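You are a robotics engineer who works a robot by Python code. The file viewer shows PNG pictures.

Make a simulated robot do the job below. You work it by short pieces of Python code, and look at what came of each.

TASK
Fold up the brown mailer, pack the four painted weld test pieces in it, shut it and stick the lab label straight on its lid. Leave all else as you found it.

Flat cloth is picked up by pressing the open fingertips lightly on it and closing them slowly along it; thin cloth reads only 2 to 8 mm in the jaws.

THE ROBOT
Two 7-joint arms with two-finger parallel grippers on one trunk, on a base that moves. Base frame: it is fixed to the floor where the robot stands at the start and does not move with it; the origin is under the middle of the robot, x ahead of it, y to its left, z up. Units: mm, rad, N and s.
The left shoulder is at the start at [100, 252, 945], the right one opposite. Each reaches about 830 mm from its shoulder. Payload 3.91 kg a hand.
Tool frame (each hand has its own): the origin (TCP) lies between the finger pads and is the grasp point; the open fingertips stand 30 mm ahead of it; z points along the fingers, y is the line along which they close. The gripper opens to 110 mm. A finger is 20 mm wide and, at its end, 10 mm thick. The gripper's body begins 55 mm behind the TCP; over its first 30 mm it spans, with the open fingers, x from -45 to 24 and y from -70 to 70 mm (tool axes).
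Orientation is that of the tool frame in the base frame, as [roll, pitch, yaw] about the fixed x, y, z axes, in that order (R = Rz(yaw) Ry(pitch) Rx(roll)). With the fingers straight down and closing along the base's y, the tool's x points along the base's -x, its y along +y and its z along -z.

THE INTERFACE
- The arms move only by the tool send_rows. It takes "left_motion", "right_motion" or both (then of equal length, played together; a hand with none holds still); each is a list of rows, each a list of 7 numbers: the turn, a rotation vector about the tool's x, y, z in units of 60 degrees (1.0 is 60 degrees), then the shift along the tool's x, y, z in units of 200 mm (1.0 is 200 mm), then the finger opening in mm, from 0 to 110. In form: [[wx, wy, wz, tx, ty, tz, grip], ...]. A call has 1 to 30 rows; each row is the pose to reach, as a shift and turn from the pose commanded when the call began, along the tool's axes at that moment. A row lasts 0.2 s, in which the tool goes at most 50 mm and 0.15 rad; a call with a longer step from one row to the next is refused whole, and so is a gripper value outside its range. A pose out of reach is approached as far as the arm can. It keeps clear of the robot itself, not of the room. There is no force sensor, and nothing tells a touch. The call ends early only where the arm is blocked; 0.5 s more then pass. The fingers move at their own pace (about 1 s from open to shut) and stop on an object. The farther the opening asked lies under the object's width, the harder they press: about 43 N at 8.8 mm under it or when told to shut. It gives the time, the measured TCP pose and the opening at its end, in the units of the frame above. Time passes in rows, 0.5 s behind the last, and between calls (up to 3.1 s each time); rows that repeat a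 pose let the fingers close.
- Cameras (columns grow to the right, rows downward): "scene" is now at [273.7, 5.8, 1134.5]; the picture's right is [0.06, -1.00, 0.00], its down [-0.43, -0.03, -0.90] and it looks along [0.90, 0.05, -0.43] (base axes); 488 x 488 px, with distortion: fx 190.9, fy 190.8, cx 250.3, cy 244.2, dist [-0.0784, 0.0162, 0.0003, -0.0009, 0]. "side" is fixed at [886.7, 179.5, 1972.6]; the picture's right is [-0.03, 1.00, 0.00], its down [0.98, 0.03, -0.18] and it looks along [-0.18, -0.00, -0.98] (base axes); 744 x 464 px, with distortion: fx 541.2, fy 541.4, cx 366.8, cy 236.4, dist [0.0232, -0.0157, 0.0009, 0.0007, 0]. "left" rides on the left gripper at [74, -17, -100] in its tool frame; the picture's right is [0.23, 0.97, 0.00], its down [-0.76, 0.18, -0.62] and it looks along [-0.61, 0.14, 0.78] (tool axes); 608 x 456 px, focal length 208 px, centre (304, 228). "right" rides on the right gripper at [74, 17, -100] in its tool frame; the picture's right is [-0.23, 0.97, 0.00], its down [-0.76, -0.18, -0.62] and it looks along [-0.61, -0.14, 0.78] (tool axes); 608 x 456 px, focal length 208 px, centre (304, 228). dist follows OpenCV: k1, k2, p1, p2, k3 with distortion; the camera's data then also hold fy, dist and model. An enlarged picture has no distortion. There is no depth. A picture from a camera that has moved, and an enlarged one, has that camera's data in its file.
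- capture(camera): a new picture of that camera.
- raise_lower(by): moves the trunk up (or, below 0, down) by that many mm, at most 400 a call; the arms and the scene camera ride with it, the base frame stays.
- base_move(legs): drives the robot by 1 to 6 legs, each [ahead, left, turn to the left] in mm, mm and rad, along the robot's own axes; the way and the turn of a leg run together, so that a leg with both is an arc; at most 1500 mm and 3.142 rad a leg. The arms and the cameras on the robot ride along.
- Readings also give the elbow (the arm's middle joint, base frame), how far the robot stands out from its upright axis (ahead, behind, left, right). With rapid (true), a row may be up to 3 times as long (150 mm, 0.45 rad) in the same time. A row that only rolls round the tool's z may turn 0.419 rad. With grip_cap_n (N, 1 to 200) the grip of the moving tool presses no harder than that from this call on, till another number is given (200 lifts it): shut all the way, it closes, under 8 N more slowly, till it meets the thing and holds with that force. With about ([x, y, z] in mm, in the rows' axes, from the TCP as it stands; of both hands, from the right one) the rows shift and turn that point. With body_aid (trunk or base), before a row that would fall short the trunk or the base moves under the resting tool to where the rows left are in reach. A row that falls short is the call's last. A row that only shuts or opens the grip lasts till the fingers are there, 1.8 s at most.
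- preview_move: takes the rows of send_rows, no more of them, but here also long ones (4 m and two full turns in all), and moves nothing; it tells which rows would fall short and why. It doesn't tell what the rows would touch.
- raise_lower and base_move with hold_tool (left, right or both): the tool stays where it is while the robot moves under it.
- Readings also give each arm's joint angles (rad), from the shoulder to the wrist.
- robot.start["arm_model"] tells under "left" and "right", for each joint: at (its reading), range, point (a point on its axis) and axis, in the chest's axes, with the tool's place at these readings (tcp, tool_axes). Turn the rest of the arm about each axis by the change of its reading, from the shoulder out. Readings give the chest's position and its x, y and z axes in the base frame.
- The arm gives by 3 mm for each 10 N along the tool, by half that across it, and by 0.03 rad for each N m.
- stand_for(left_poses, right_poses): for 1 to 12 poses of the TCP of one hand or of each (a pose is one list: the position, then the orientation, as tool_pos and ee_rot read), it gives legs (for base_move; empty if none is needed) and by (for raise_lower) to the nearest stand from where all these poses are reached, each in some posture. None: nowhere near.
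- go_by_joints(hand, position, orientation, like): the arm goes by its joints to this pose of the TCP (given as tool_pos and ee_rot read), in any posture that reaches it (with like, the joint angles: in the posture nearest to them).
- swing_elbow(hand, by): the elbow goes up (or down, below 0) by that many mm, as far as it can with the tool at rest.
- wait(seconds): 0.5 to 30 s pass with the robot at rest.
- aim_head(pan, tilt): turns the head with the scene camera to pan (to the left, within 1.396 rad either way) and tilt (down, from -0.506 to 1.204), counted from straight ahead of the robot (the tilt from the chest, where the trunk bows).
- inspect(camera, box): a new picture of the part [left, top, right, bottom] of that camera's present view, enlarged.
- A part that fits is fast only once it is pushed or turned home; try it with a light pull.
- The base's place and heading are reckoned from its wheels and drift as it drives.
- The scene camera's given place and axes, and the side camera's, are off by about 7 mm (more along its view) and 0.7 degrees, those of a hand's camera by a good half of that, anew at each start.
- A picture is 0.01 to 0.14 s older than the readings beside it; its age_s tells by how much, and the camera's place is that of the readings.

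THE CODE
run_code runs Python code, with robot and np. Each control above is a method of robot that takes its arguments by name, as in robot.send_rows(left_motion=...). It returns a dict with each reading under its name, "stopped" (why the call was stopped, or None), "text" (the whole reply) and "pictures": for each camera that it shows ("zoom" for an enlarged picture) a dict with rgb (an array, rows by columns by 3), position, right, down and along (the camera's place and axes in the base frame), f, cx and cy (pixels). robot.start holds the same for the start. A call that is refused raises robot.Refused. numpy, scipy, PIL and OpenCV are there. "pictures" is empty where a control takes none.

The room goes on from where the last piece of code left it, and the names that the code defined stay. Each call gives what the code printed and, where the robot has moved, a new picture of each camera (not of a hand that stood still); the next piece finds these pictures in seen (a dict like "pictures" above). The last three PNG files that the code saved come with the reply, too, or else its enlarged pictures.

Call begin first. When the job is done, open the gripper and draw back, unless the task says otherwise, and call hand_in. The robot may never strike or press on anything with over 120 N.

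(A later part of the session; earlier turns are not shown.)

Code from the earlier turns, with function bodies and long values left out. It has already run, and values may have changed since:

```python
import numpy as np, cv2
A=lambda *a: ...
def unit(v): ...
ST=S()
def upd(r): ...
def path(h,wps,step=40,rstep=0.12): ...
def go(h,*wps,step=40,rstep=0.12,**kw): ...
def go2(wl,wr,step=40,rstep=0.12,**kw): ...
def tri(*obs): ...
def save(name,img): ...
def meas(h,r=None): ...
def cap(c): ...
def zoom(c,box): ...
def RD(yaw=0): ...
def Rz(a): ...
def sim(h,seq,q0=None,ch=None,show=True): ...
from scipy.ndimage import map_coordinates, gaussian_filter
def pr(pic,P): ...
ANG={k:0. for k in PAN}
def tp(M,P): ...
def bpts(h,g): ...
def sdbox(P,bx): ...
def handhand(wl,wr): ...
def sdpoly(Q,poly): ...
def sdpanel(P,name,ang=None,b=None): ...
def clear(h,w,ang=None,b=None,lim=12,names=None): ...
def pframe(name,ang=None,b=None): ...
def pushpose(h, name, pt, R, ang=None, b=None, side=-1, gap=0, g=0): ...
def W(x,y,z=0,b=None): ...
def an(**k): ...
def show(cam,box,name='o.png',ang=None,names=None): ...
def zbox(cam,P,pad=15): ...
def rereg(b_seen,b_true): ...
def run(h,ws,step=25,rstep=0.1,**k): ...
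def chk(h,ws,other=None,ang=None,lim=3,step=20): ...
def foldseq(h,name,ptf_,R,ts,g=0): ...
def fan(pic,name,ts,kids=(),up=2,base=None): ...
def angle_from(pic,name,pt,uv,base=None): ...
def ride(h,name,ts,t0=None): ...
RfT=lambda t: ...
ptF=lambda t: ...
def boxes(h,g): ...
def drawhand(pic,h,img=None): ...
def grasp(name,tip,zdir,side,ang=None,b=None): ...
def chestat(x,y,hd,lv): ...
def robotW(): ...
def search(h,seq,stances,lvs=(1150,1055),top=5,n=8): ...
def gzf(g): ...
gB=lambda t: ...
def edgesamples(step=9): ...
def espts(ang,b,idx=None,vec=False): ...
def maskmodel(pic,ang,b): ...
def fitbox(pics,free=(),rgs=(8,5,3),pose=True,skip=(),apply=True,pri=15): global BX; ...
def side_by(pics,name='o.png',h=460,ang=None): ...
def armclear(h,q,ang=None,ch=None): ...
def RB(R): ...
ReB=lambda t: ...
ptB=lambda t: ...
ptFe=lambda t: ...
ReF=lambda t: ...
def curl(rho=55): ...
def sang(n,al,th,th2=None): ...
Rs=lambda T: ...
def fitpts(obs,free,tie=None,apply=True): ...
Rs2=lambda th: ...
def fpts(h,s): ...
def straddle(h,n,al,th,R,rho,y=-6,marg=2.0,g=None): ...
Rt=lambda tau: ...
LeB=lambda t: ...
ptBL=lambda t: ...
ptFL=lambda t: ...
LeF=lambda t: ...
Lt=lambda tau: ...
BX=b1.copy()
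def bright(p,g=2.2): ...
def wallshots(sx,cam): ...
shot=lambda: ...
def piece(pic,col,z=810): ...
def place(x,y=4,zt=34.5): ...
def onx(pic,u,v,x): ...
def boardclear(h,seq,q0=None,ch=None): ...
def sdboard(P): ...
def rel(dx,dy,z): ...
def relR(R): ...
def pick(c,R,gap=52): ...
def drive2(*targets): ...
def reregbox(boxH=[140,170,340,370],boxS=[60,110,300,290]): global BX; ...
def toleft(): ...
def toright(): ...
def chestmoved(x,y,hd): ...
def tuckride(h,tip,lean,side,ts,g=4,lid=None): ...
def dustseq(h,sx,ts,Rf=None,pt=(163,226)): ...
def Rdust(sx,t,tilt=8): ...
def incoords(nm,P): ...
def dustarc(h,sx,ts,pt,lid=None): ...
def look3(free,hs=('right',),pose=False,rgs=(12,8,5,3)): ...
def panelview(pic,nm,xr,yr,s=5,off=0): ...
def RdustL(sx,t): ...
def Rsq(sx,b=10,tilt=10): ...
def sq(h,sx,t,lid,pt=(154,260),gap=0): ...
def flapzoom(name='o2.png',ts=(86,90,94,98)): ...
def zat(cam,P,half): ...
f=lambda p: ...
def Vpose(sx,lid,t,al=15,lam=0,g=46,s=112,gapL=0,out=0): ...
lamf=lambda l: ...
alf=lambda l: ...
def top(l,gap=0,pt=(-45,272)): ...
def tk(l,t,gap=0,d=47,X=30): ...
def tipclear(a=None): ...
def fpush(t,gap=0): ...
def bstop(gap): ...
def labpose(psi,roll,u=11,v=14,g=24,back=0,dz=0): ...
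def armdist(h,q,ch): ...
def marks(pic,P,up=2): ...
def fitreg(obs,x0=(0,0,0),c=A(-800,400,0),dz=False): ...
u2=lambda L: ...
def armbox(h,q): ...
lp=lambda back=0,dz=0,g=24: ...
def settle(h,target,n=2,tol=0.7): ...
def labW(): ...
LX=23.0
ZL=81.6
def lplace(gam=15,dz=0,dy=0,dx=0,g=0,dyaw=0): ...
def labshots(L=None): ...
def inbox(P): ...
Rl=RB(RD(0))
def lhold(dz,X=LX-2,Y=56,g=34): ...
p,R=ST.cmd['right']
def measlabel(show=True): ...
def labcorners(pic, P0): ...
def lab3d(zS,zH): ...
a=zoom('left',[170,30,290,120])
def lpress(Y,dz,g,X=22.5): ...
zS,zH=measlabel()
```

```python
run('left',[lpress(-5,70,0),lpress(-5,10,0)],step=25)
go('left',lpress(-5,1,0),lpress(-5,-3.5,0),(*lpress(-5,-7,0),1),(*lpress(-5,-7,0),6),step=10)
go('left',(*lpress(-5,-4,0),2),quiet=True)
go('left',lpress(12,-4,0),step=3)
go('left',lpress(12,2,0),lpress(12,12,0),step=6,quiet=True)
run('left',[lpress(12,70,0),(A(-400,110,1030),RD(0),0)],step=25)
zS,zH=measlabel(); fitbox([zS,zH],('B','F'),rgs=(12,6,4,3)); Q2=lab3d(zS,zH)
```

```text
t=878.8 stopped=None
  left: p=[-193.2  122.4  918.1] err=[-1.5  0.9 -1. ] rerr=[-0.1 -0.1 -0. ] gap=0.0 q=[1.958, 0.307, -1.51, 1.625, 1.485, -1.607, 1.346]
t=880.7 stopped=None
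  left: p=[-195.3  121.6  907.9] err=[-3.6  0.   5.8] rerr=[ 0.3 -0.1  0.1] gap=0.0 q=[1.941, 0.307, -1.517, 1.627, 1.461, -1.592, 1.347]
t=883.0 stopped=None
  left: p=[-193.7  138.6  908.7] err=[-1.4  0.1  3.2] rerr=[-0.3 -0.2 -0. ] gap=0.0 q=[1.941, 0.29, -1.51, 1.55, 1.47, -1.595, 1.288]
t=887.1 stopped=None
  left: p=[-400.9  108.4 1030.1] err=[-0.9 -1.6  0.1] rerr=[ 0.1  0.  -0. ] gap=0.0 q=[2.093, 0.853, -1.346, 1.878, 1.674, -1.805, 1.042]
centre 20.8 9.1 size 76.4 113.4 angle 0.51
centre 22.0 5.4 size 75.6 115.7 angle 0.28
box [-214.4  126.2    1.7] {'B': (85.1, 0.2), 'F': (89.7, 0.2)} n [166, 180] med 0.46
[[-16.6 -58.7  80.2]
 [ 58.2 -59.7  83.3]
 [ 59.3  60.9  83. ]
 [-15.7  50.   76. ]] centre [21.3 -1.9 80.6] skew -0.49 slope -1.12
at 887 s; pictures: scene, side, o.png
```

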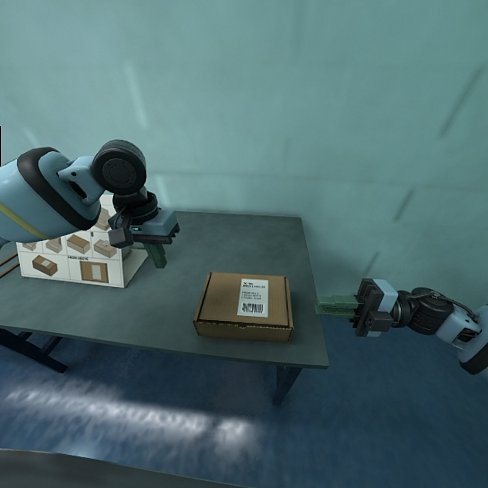

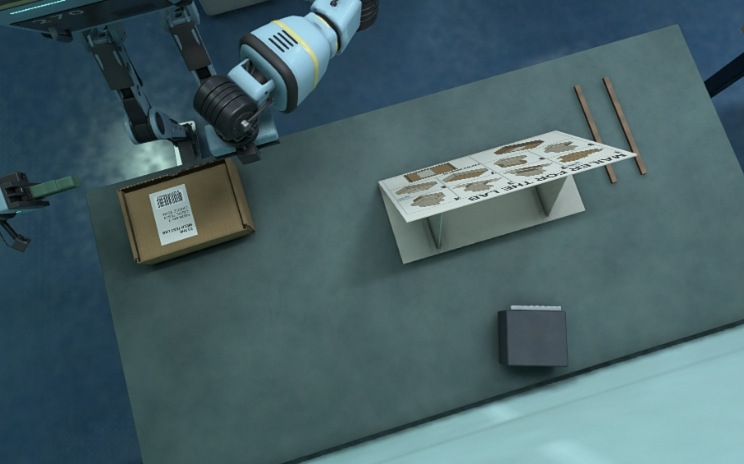

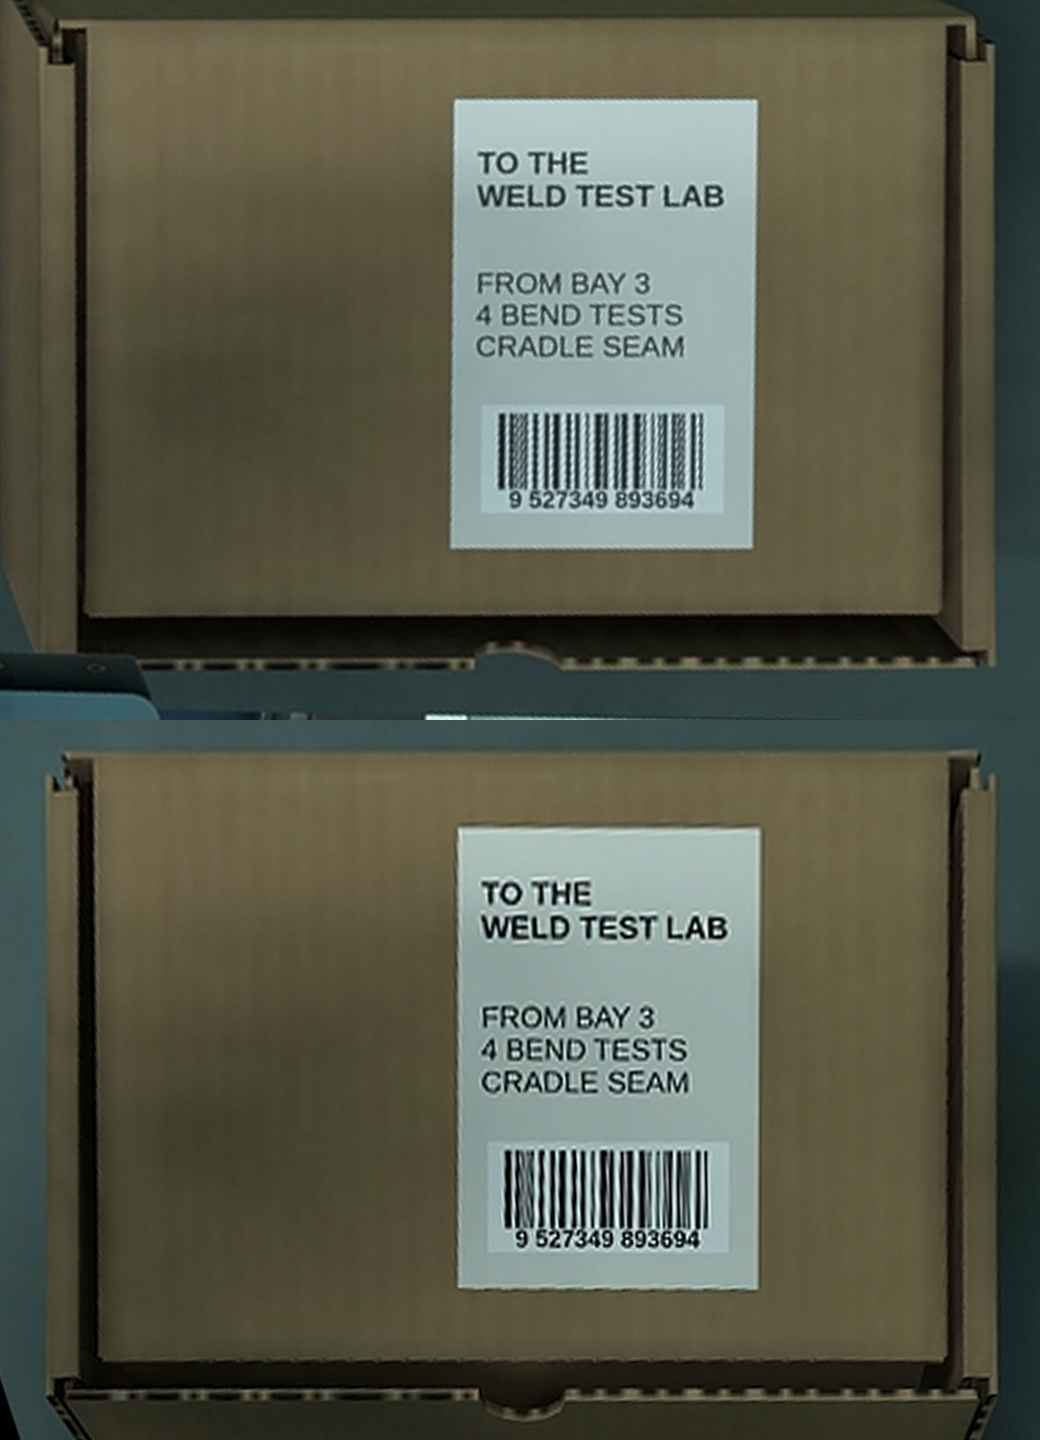

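```python
run('left',[lpress(20,70,0),lpress(20,10,0)],step=25)
go('left',lpress(20,1,0),(*lpress(20,-4.3,0),2),(*lpress(20,-4.3,0),1),step=10)
go('left',lpress(-4,-4.3,0),step=3)
go('left',lpress(-4,2,0),lpress(-4,12,0),step=3,quiet=True)
run('left',[lpress(-4,70,0),(A(-400,110,1030),RD(0),0)],step=25)
ANG['B']=90
zS,zH=measlabel(); fitbox([zS,zH],('B','F'),rgs=(12,6,4,3)); Q2=lab3d(zS,zH)
```

```text
t=889.9 stopped=None
  left: p=[-193.   148.   918.7] err=[-0.5  1.1 -1. ] rerr=[-0.1  0.2 -0.2] gap=0.0 q=[1.969, 0.274, -1.497, 1.515, 1.482, -1.618, 1.265]
t=890.8 stopped=None
  left: p=[-194.7  148.3  908.2] err=[-2.3  1.5  2.8] rerr=[ 0.3  0.2 -0.1] gap=0.0 q=[1.951, 0.278, -1.522, 1.513, 1.468, -1.587, 1.265]
t=893.0 stopped=None
  left: p=[-193.6  123.8  909. ] err=[-1.9  1.   4.2] rerr=[ 0.7 -0.1  0. ] gap=0.0 q=[1.941, 0.305, -1.518, 1.623, 1.456, -1.592, 1.346]
t=897.6 stopped=None
  left: p=[-400.8  109.4 1031.3] err=[-0.8 -0.6  1.3] rerr=[ 0.3 -0.3  0.2] gap=0.0 q=[2.115, 0.857, -1.354, 1.876, 1.686, -1.799, 1.042]
centre 20.9 0.1 size 76.4 113.4 angle 0.59
centre 22.1 -3.2 size 115.5 75.8 angle 0.0
box [-214.4  125.9    1.7] {'B': (91.4, 0.2), 'F': (89.7, 0.2)} n [111, 175] med 0.40
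[[-16.2 -57.6  76.1]
 [ 59.6 -57.8  75.8]
 [ 60.2  55.9  79.4]
 [-15.8  56.2  79.4]] centre [21.9 -0.8 77.7] skew -0.26 slope 1.73
at 898 s; pictures: scene, side, o.png
```

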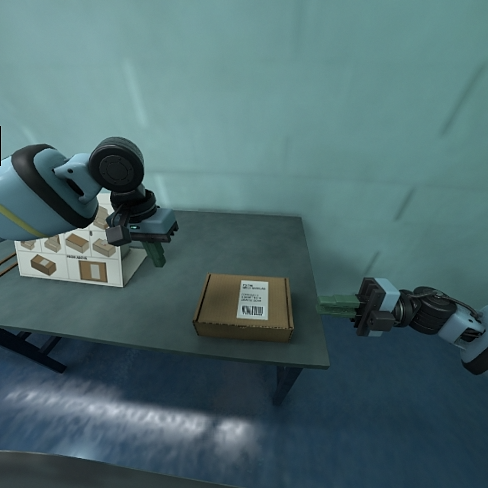

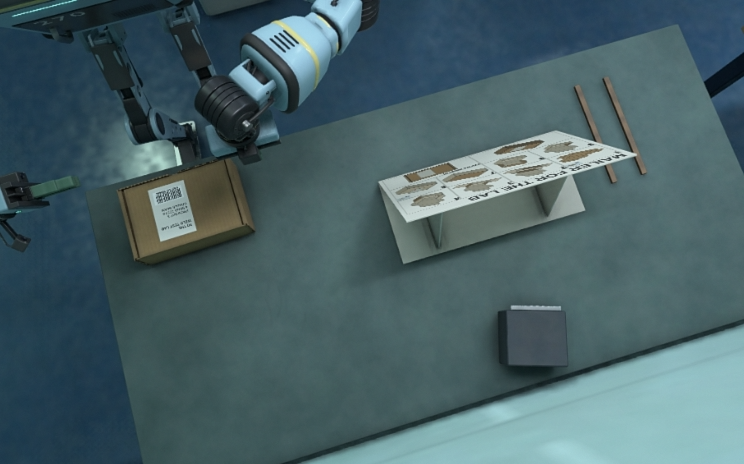

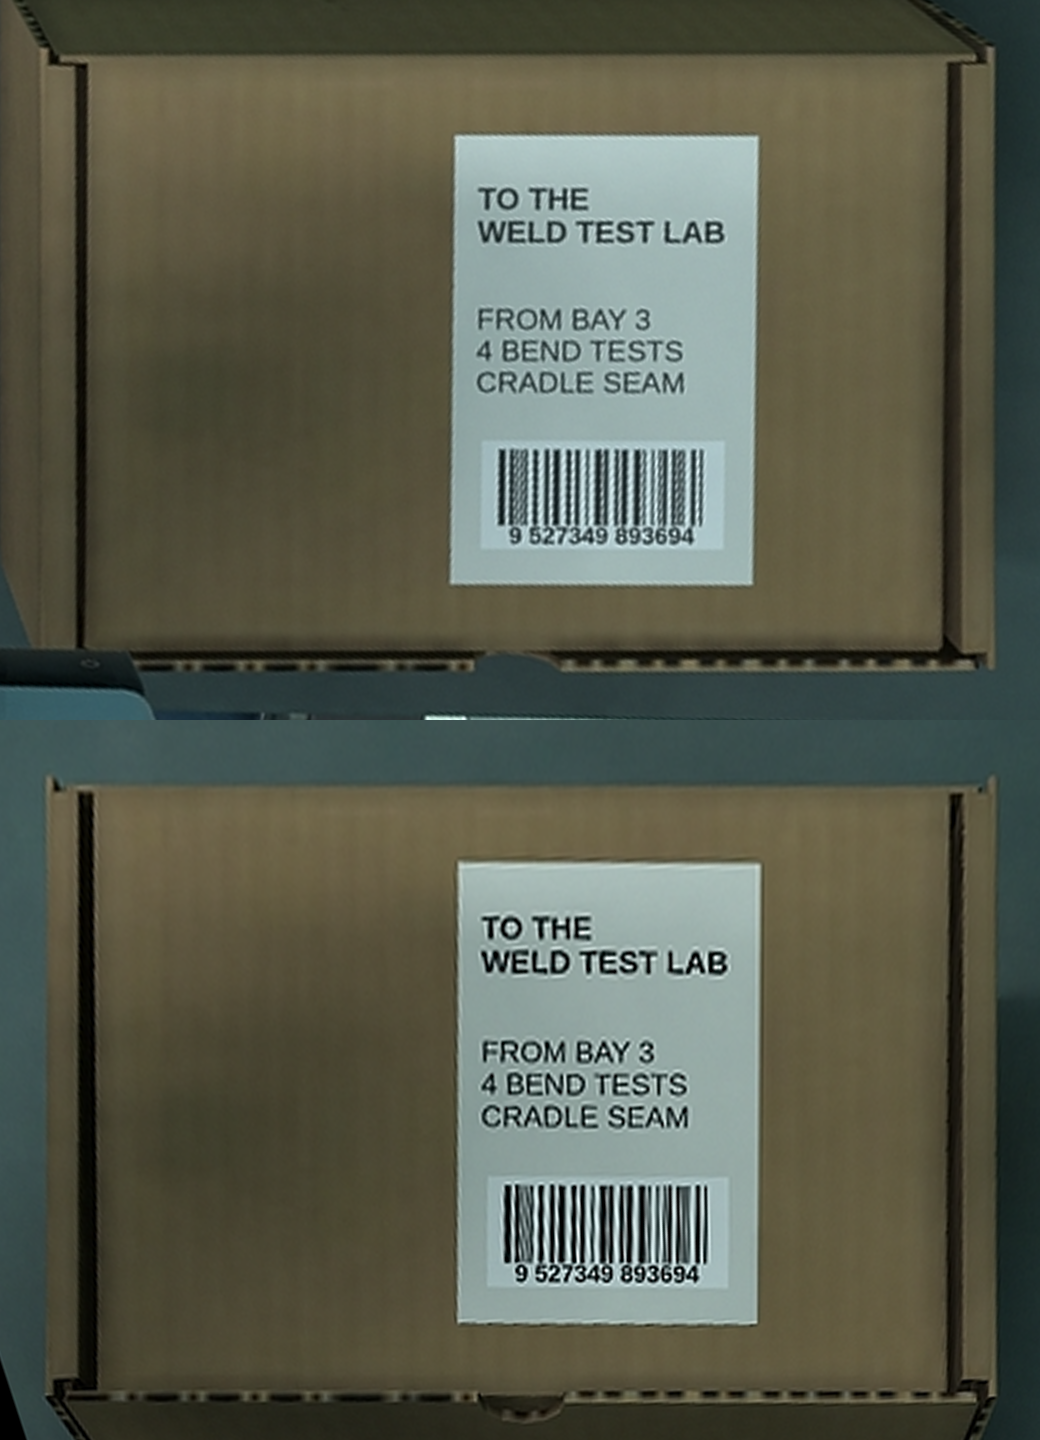

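```python
p,R=ST.cmd['right']
wl=[(A(-470,-20,1050),RD(0),60)]; wr=[(A(130,30,1060),Rz(-25)@R,60)]
print(sim('left',path('left',wl,20))[0],sim('right',path('right',wr,20))[0])
go2(wl,wr,step=25,grip_cap_n=200)
upd(robot.wait(seconds=15))
zS,zH=measlabel(show=False); fitbox([zS,zH],('B','F'),rgs=(6,4,3)); Q3=lab3d(zS,zH)
pS=cap('side'); s0=robot.start['pictures']['side']['rgb']
save('o.png',np.vstack([s0,pS['rgb']])); save('m.png',(s0.astype(float)+pS['rgb'])/2)
zH=zoom('scene',[180,250,310,370]); save('o2.png',np.clip(cv2.resize(zH['rgb'],None,fx=2,fy=2).astype(float)*1.4,0,255))
```

```text
left worst err 0.0 min margins [0.66, 1.3, 1.11, 0.21, 0.97, 0.21, 1.91] end q [2.31, 1.26, -1.43, 2.31, 1.89, -1.8, 1.09]
right worst err 0.0 min margins [1.53, 0.85, 1.31, 0.31, 2.59, 1.3, 2.81] end q [1.32, 1.71, -1.11, 2.2, 0.27, 0.69, -0.19]
0.008033623800178313 2.1245983755019314e-05
t=899.7 stopped=None
  left: p=[-471.5  -21.5 1049.3] err=[-1.5 -1.5 -0.7] rerr=[ 0.1 -0.   0.1] gap=59.5 q=[2.145, 1.255, -1.251, 2.311, 1.873, -1.845, 1.108]
  right: p=[ 130.9   28.2 1062.1] err=[ 0.9 -1.8  2.1] rerr=[-0.2 -0.2  0.3] gap=60.1 q=[1.321, 1.712, -1.119, 2.199, 0.258, 0.691, -0.176]
centre 20.9 0.4 size 76.3 113.4 angle 0.57
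centre 22.1 -3.0 size 75.7 115.5 angle 0.0
box [-214.4  126.     1.7] {'B': (91.4, 0.2), 'F': (89.7, 0.2)} n [112, 160] med 0.36
[[-16.2 -57.8  76. ]
 [ 59.7 -57.9  75.9]
 [ 60.2  55.8  79.4]
 [-15.9  56.1  79.5]] centre [21.9 -0.9 77.7] skew -0.21 slope 1.74
at 915 s; pictures: scene, right, left, side, o.png, m.png, o2.png
```

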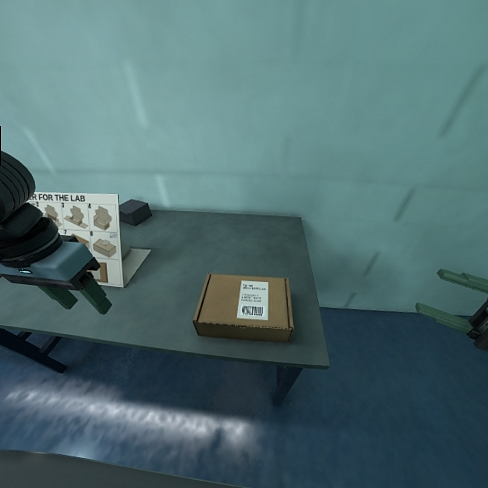

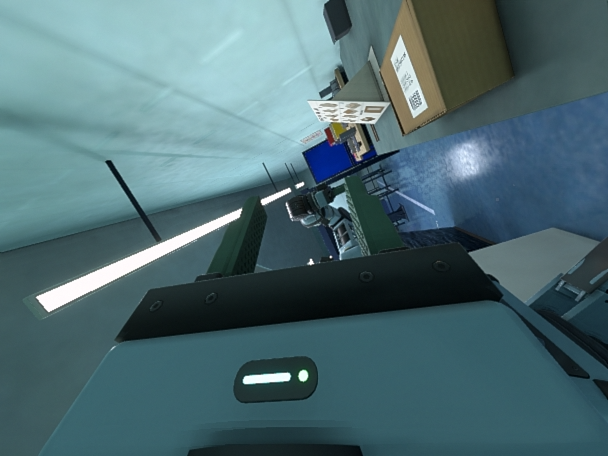

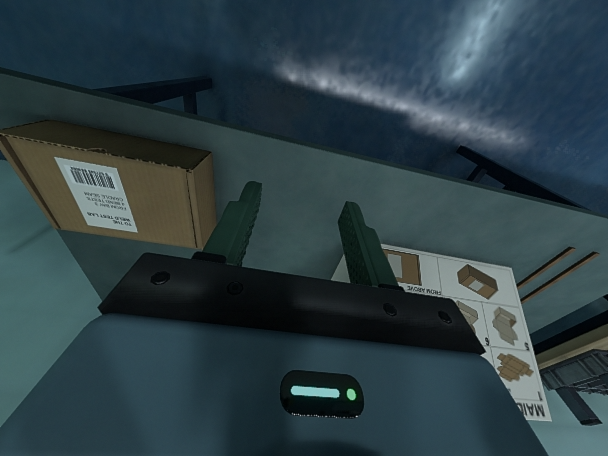

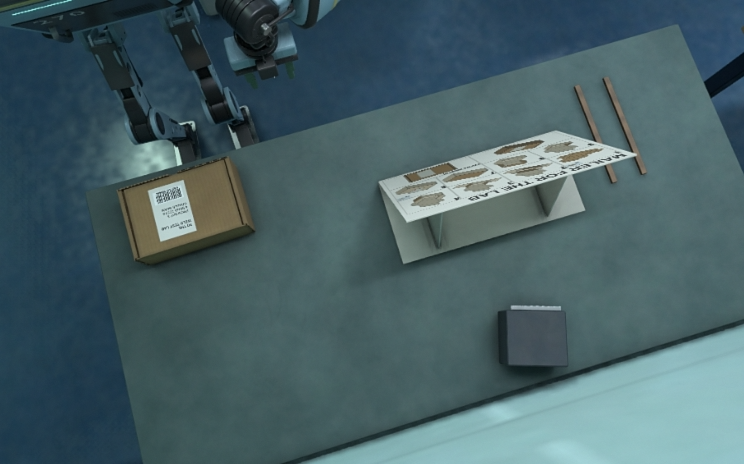

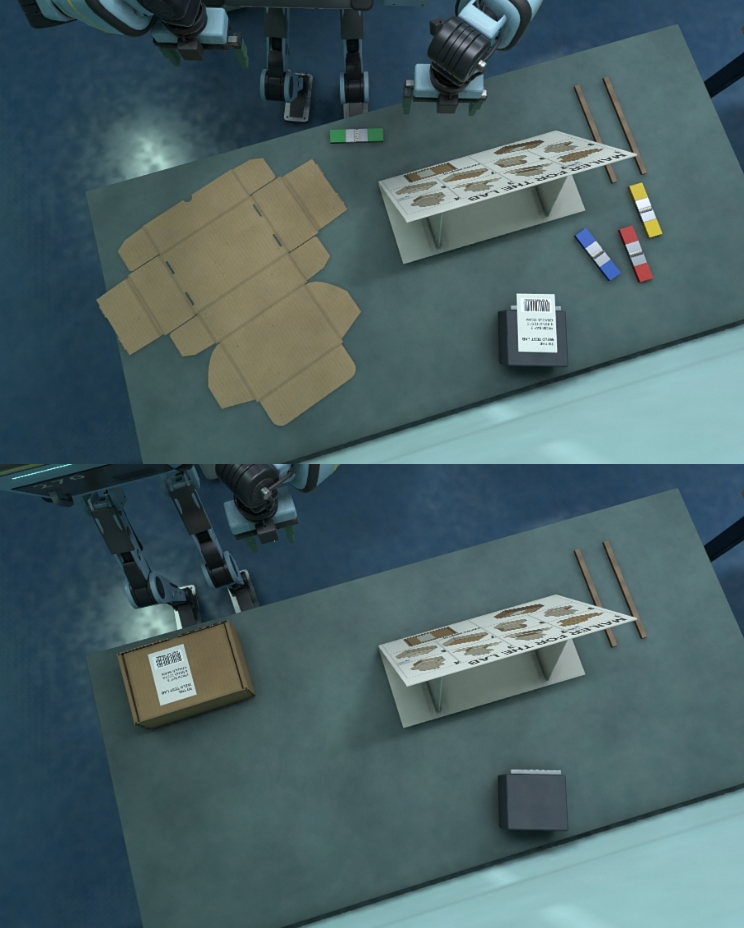

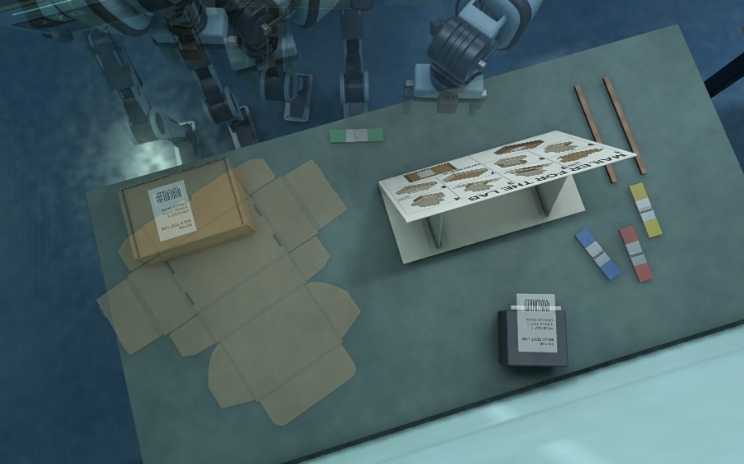

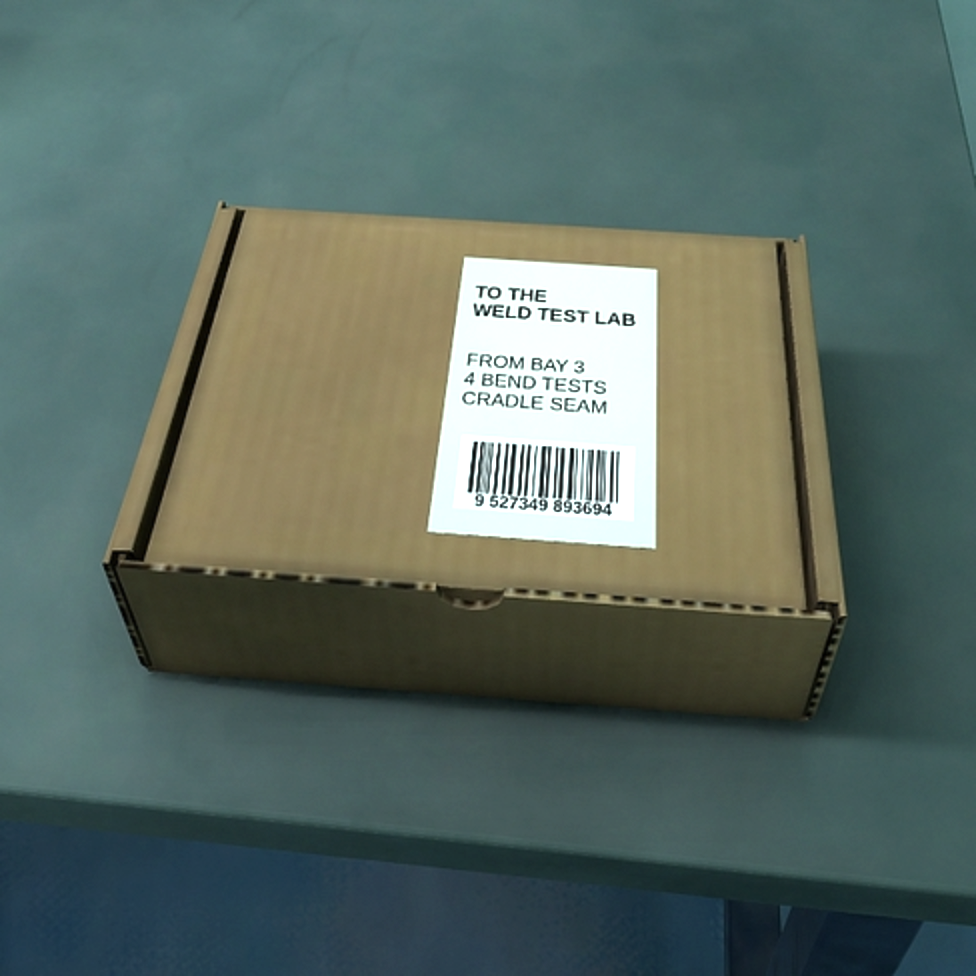

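Request:
hand_in()

```text
Handed in.
```

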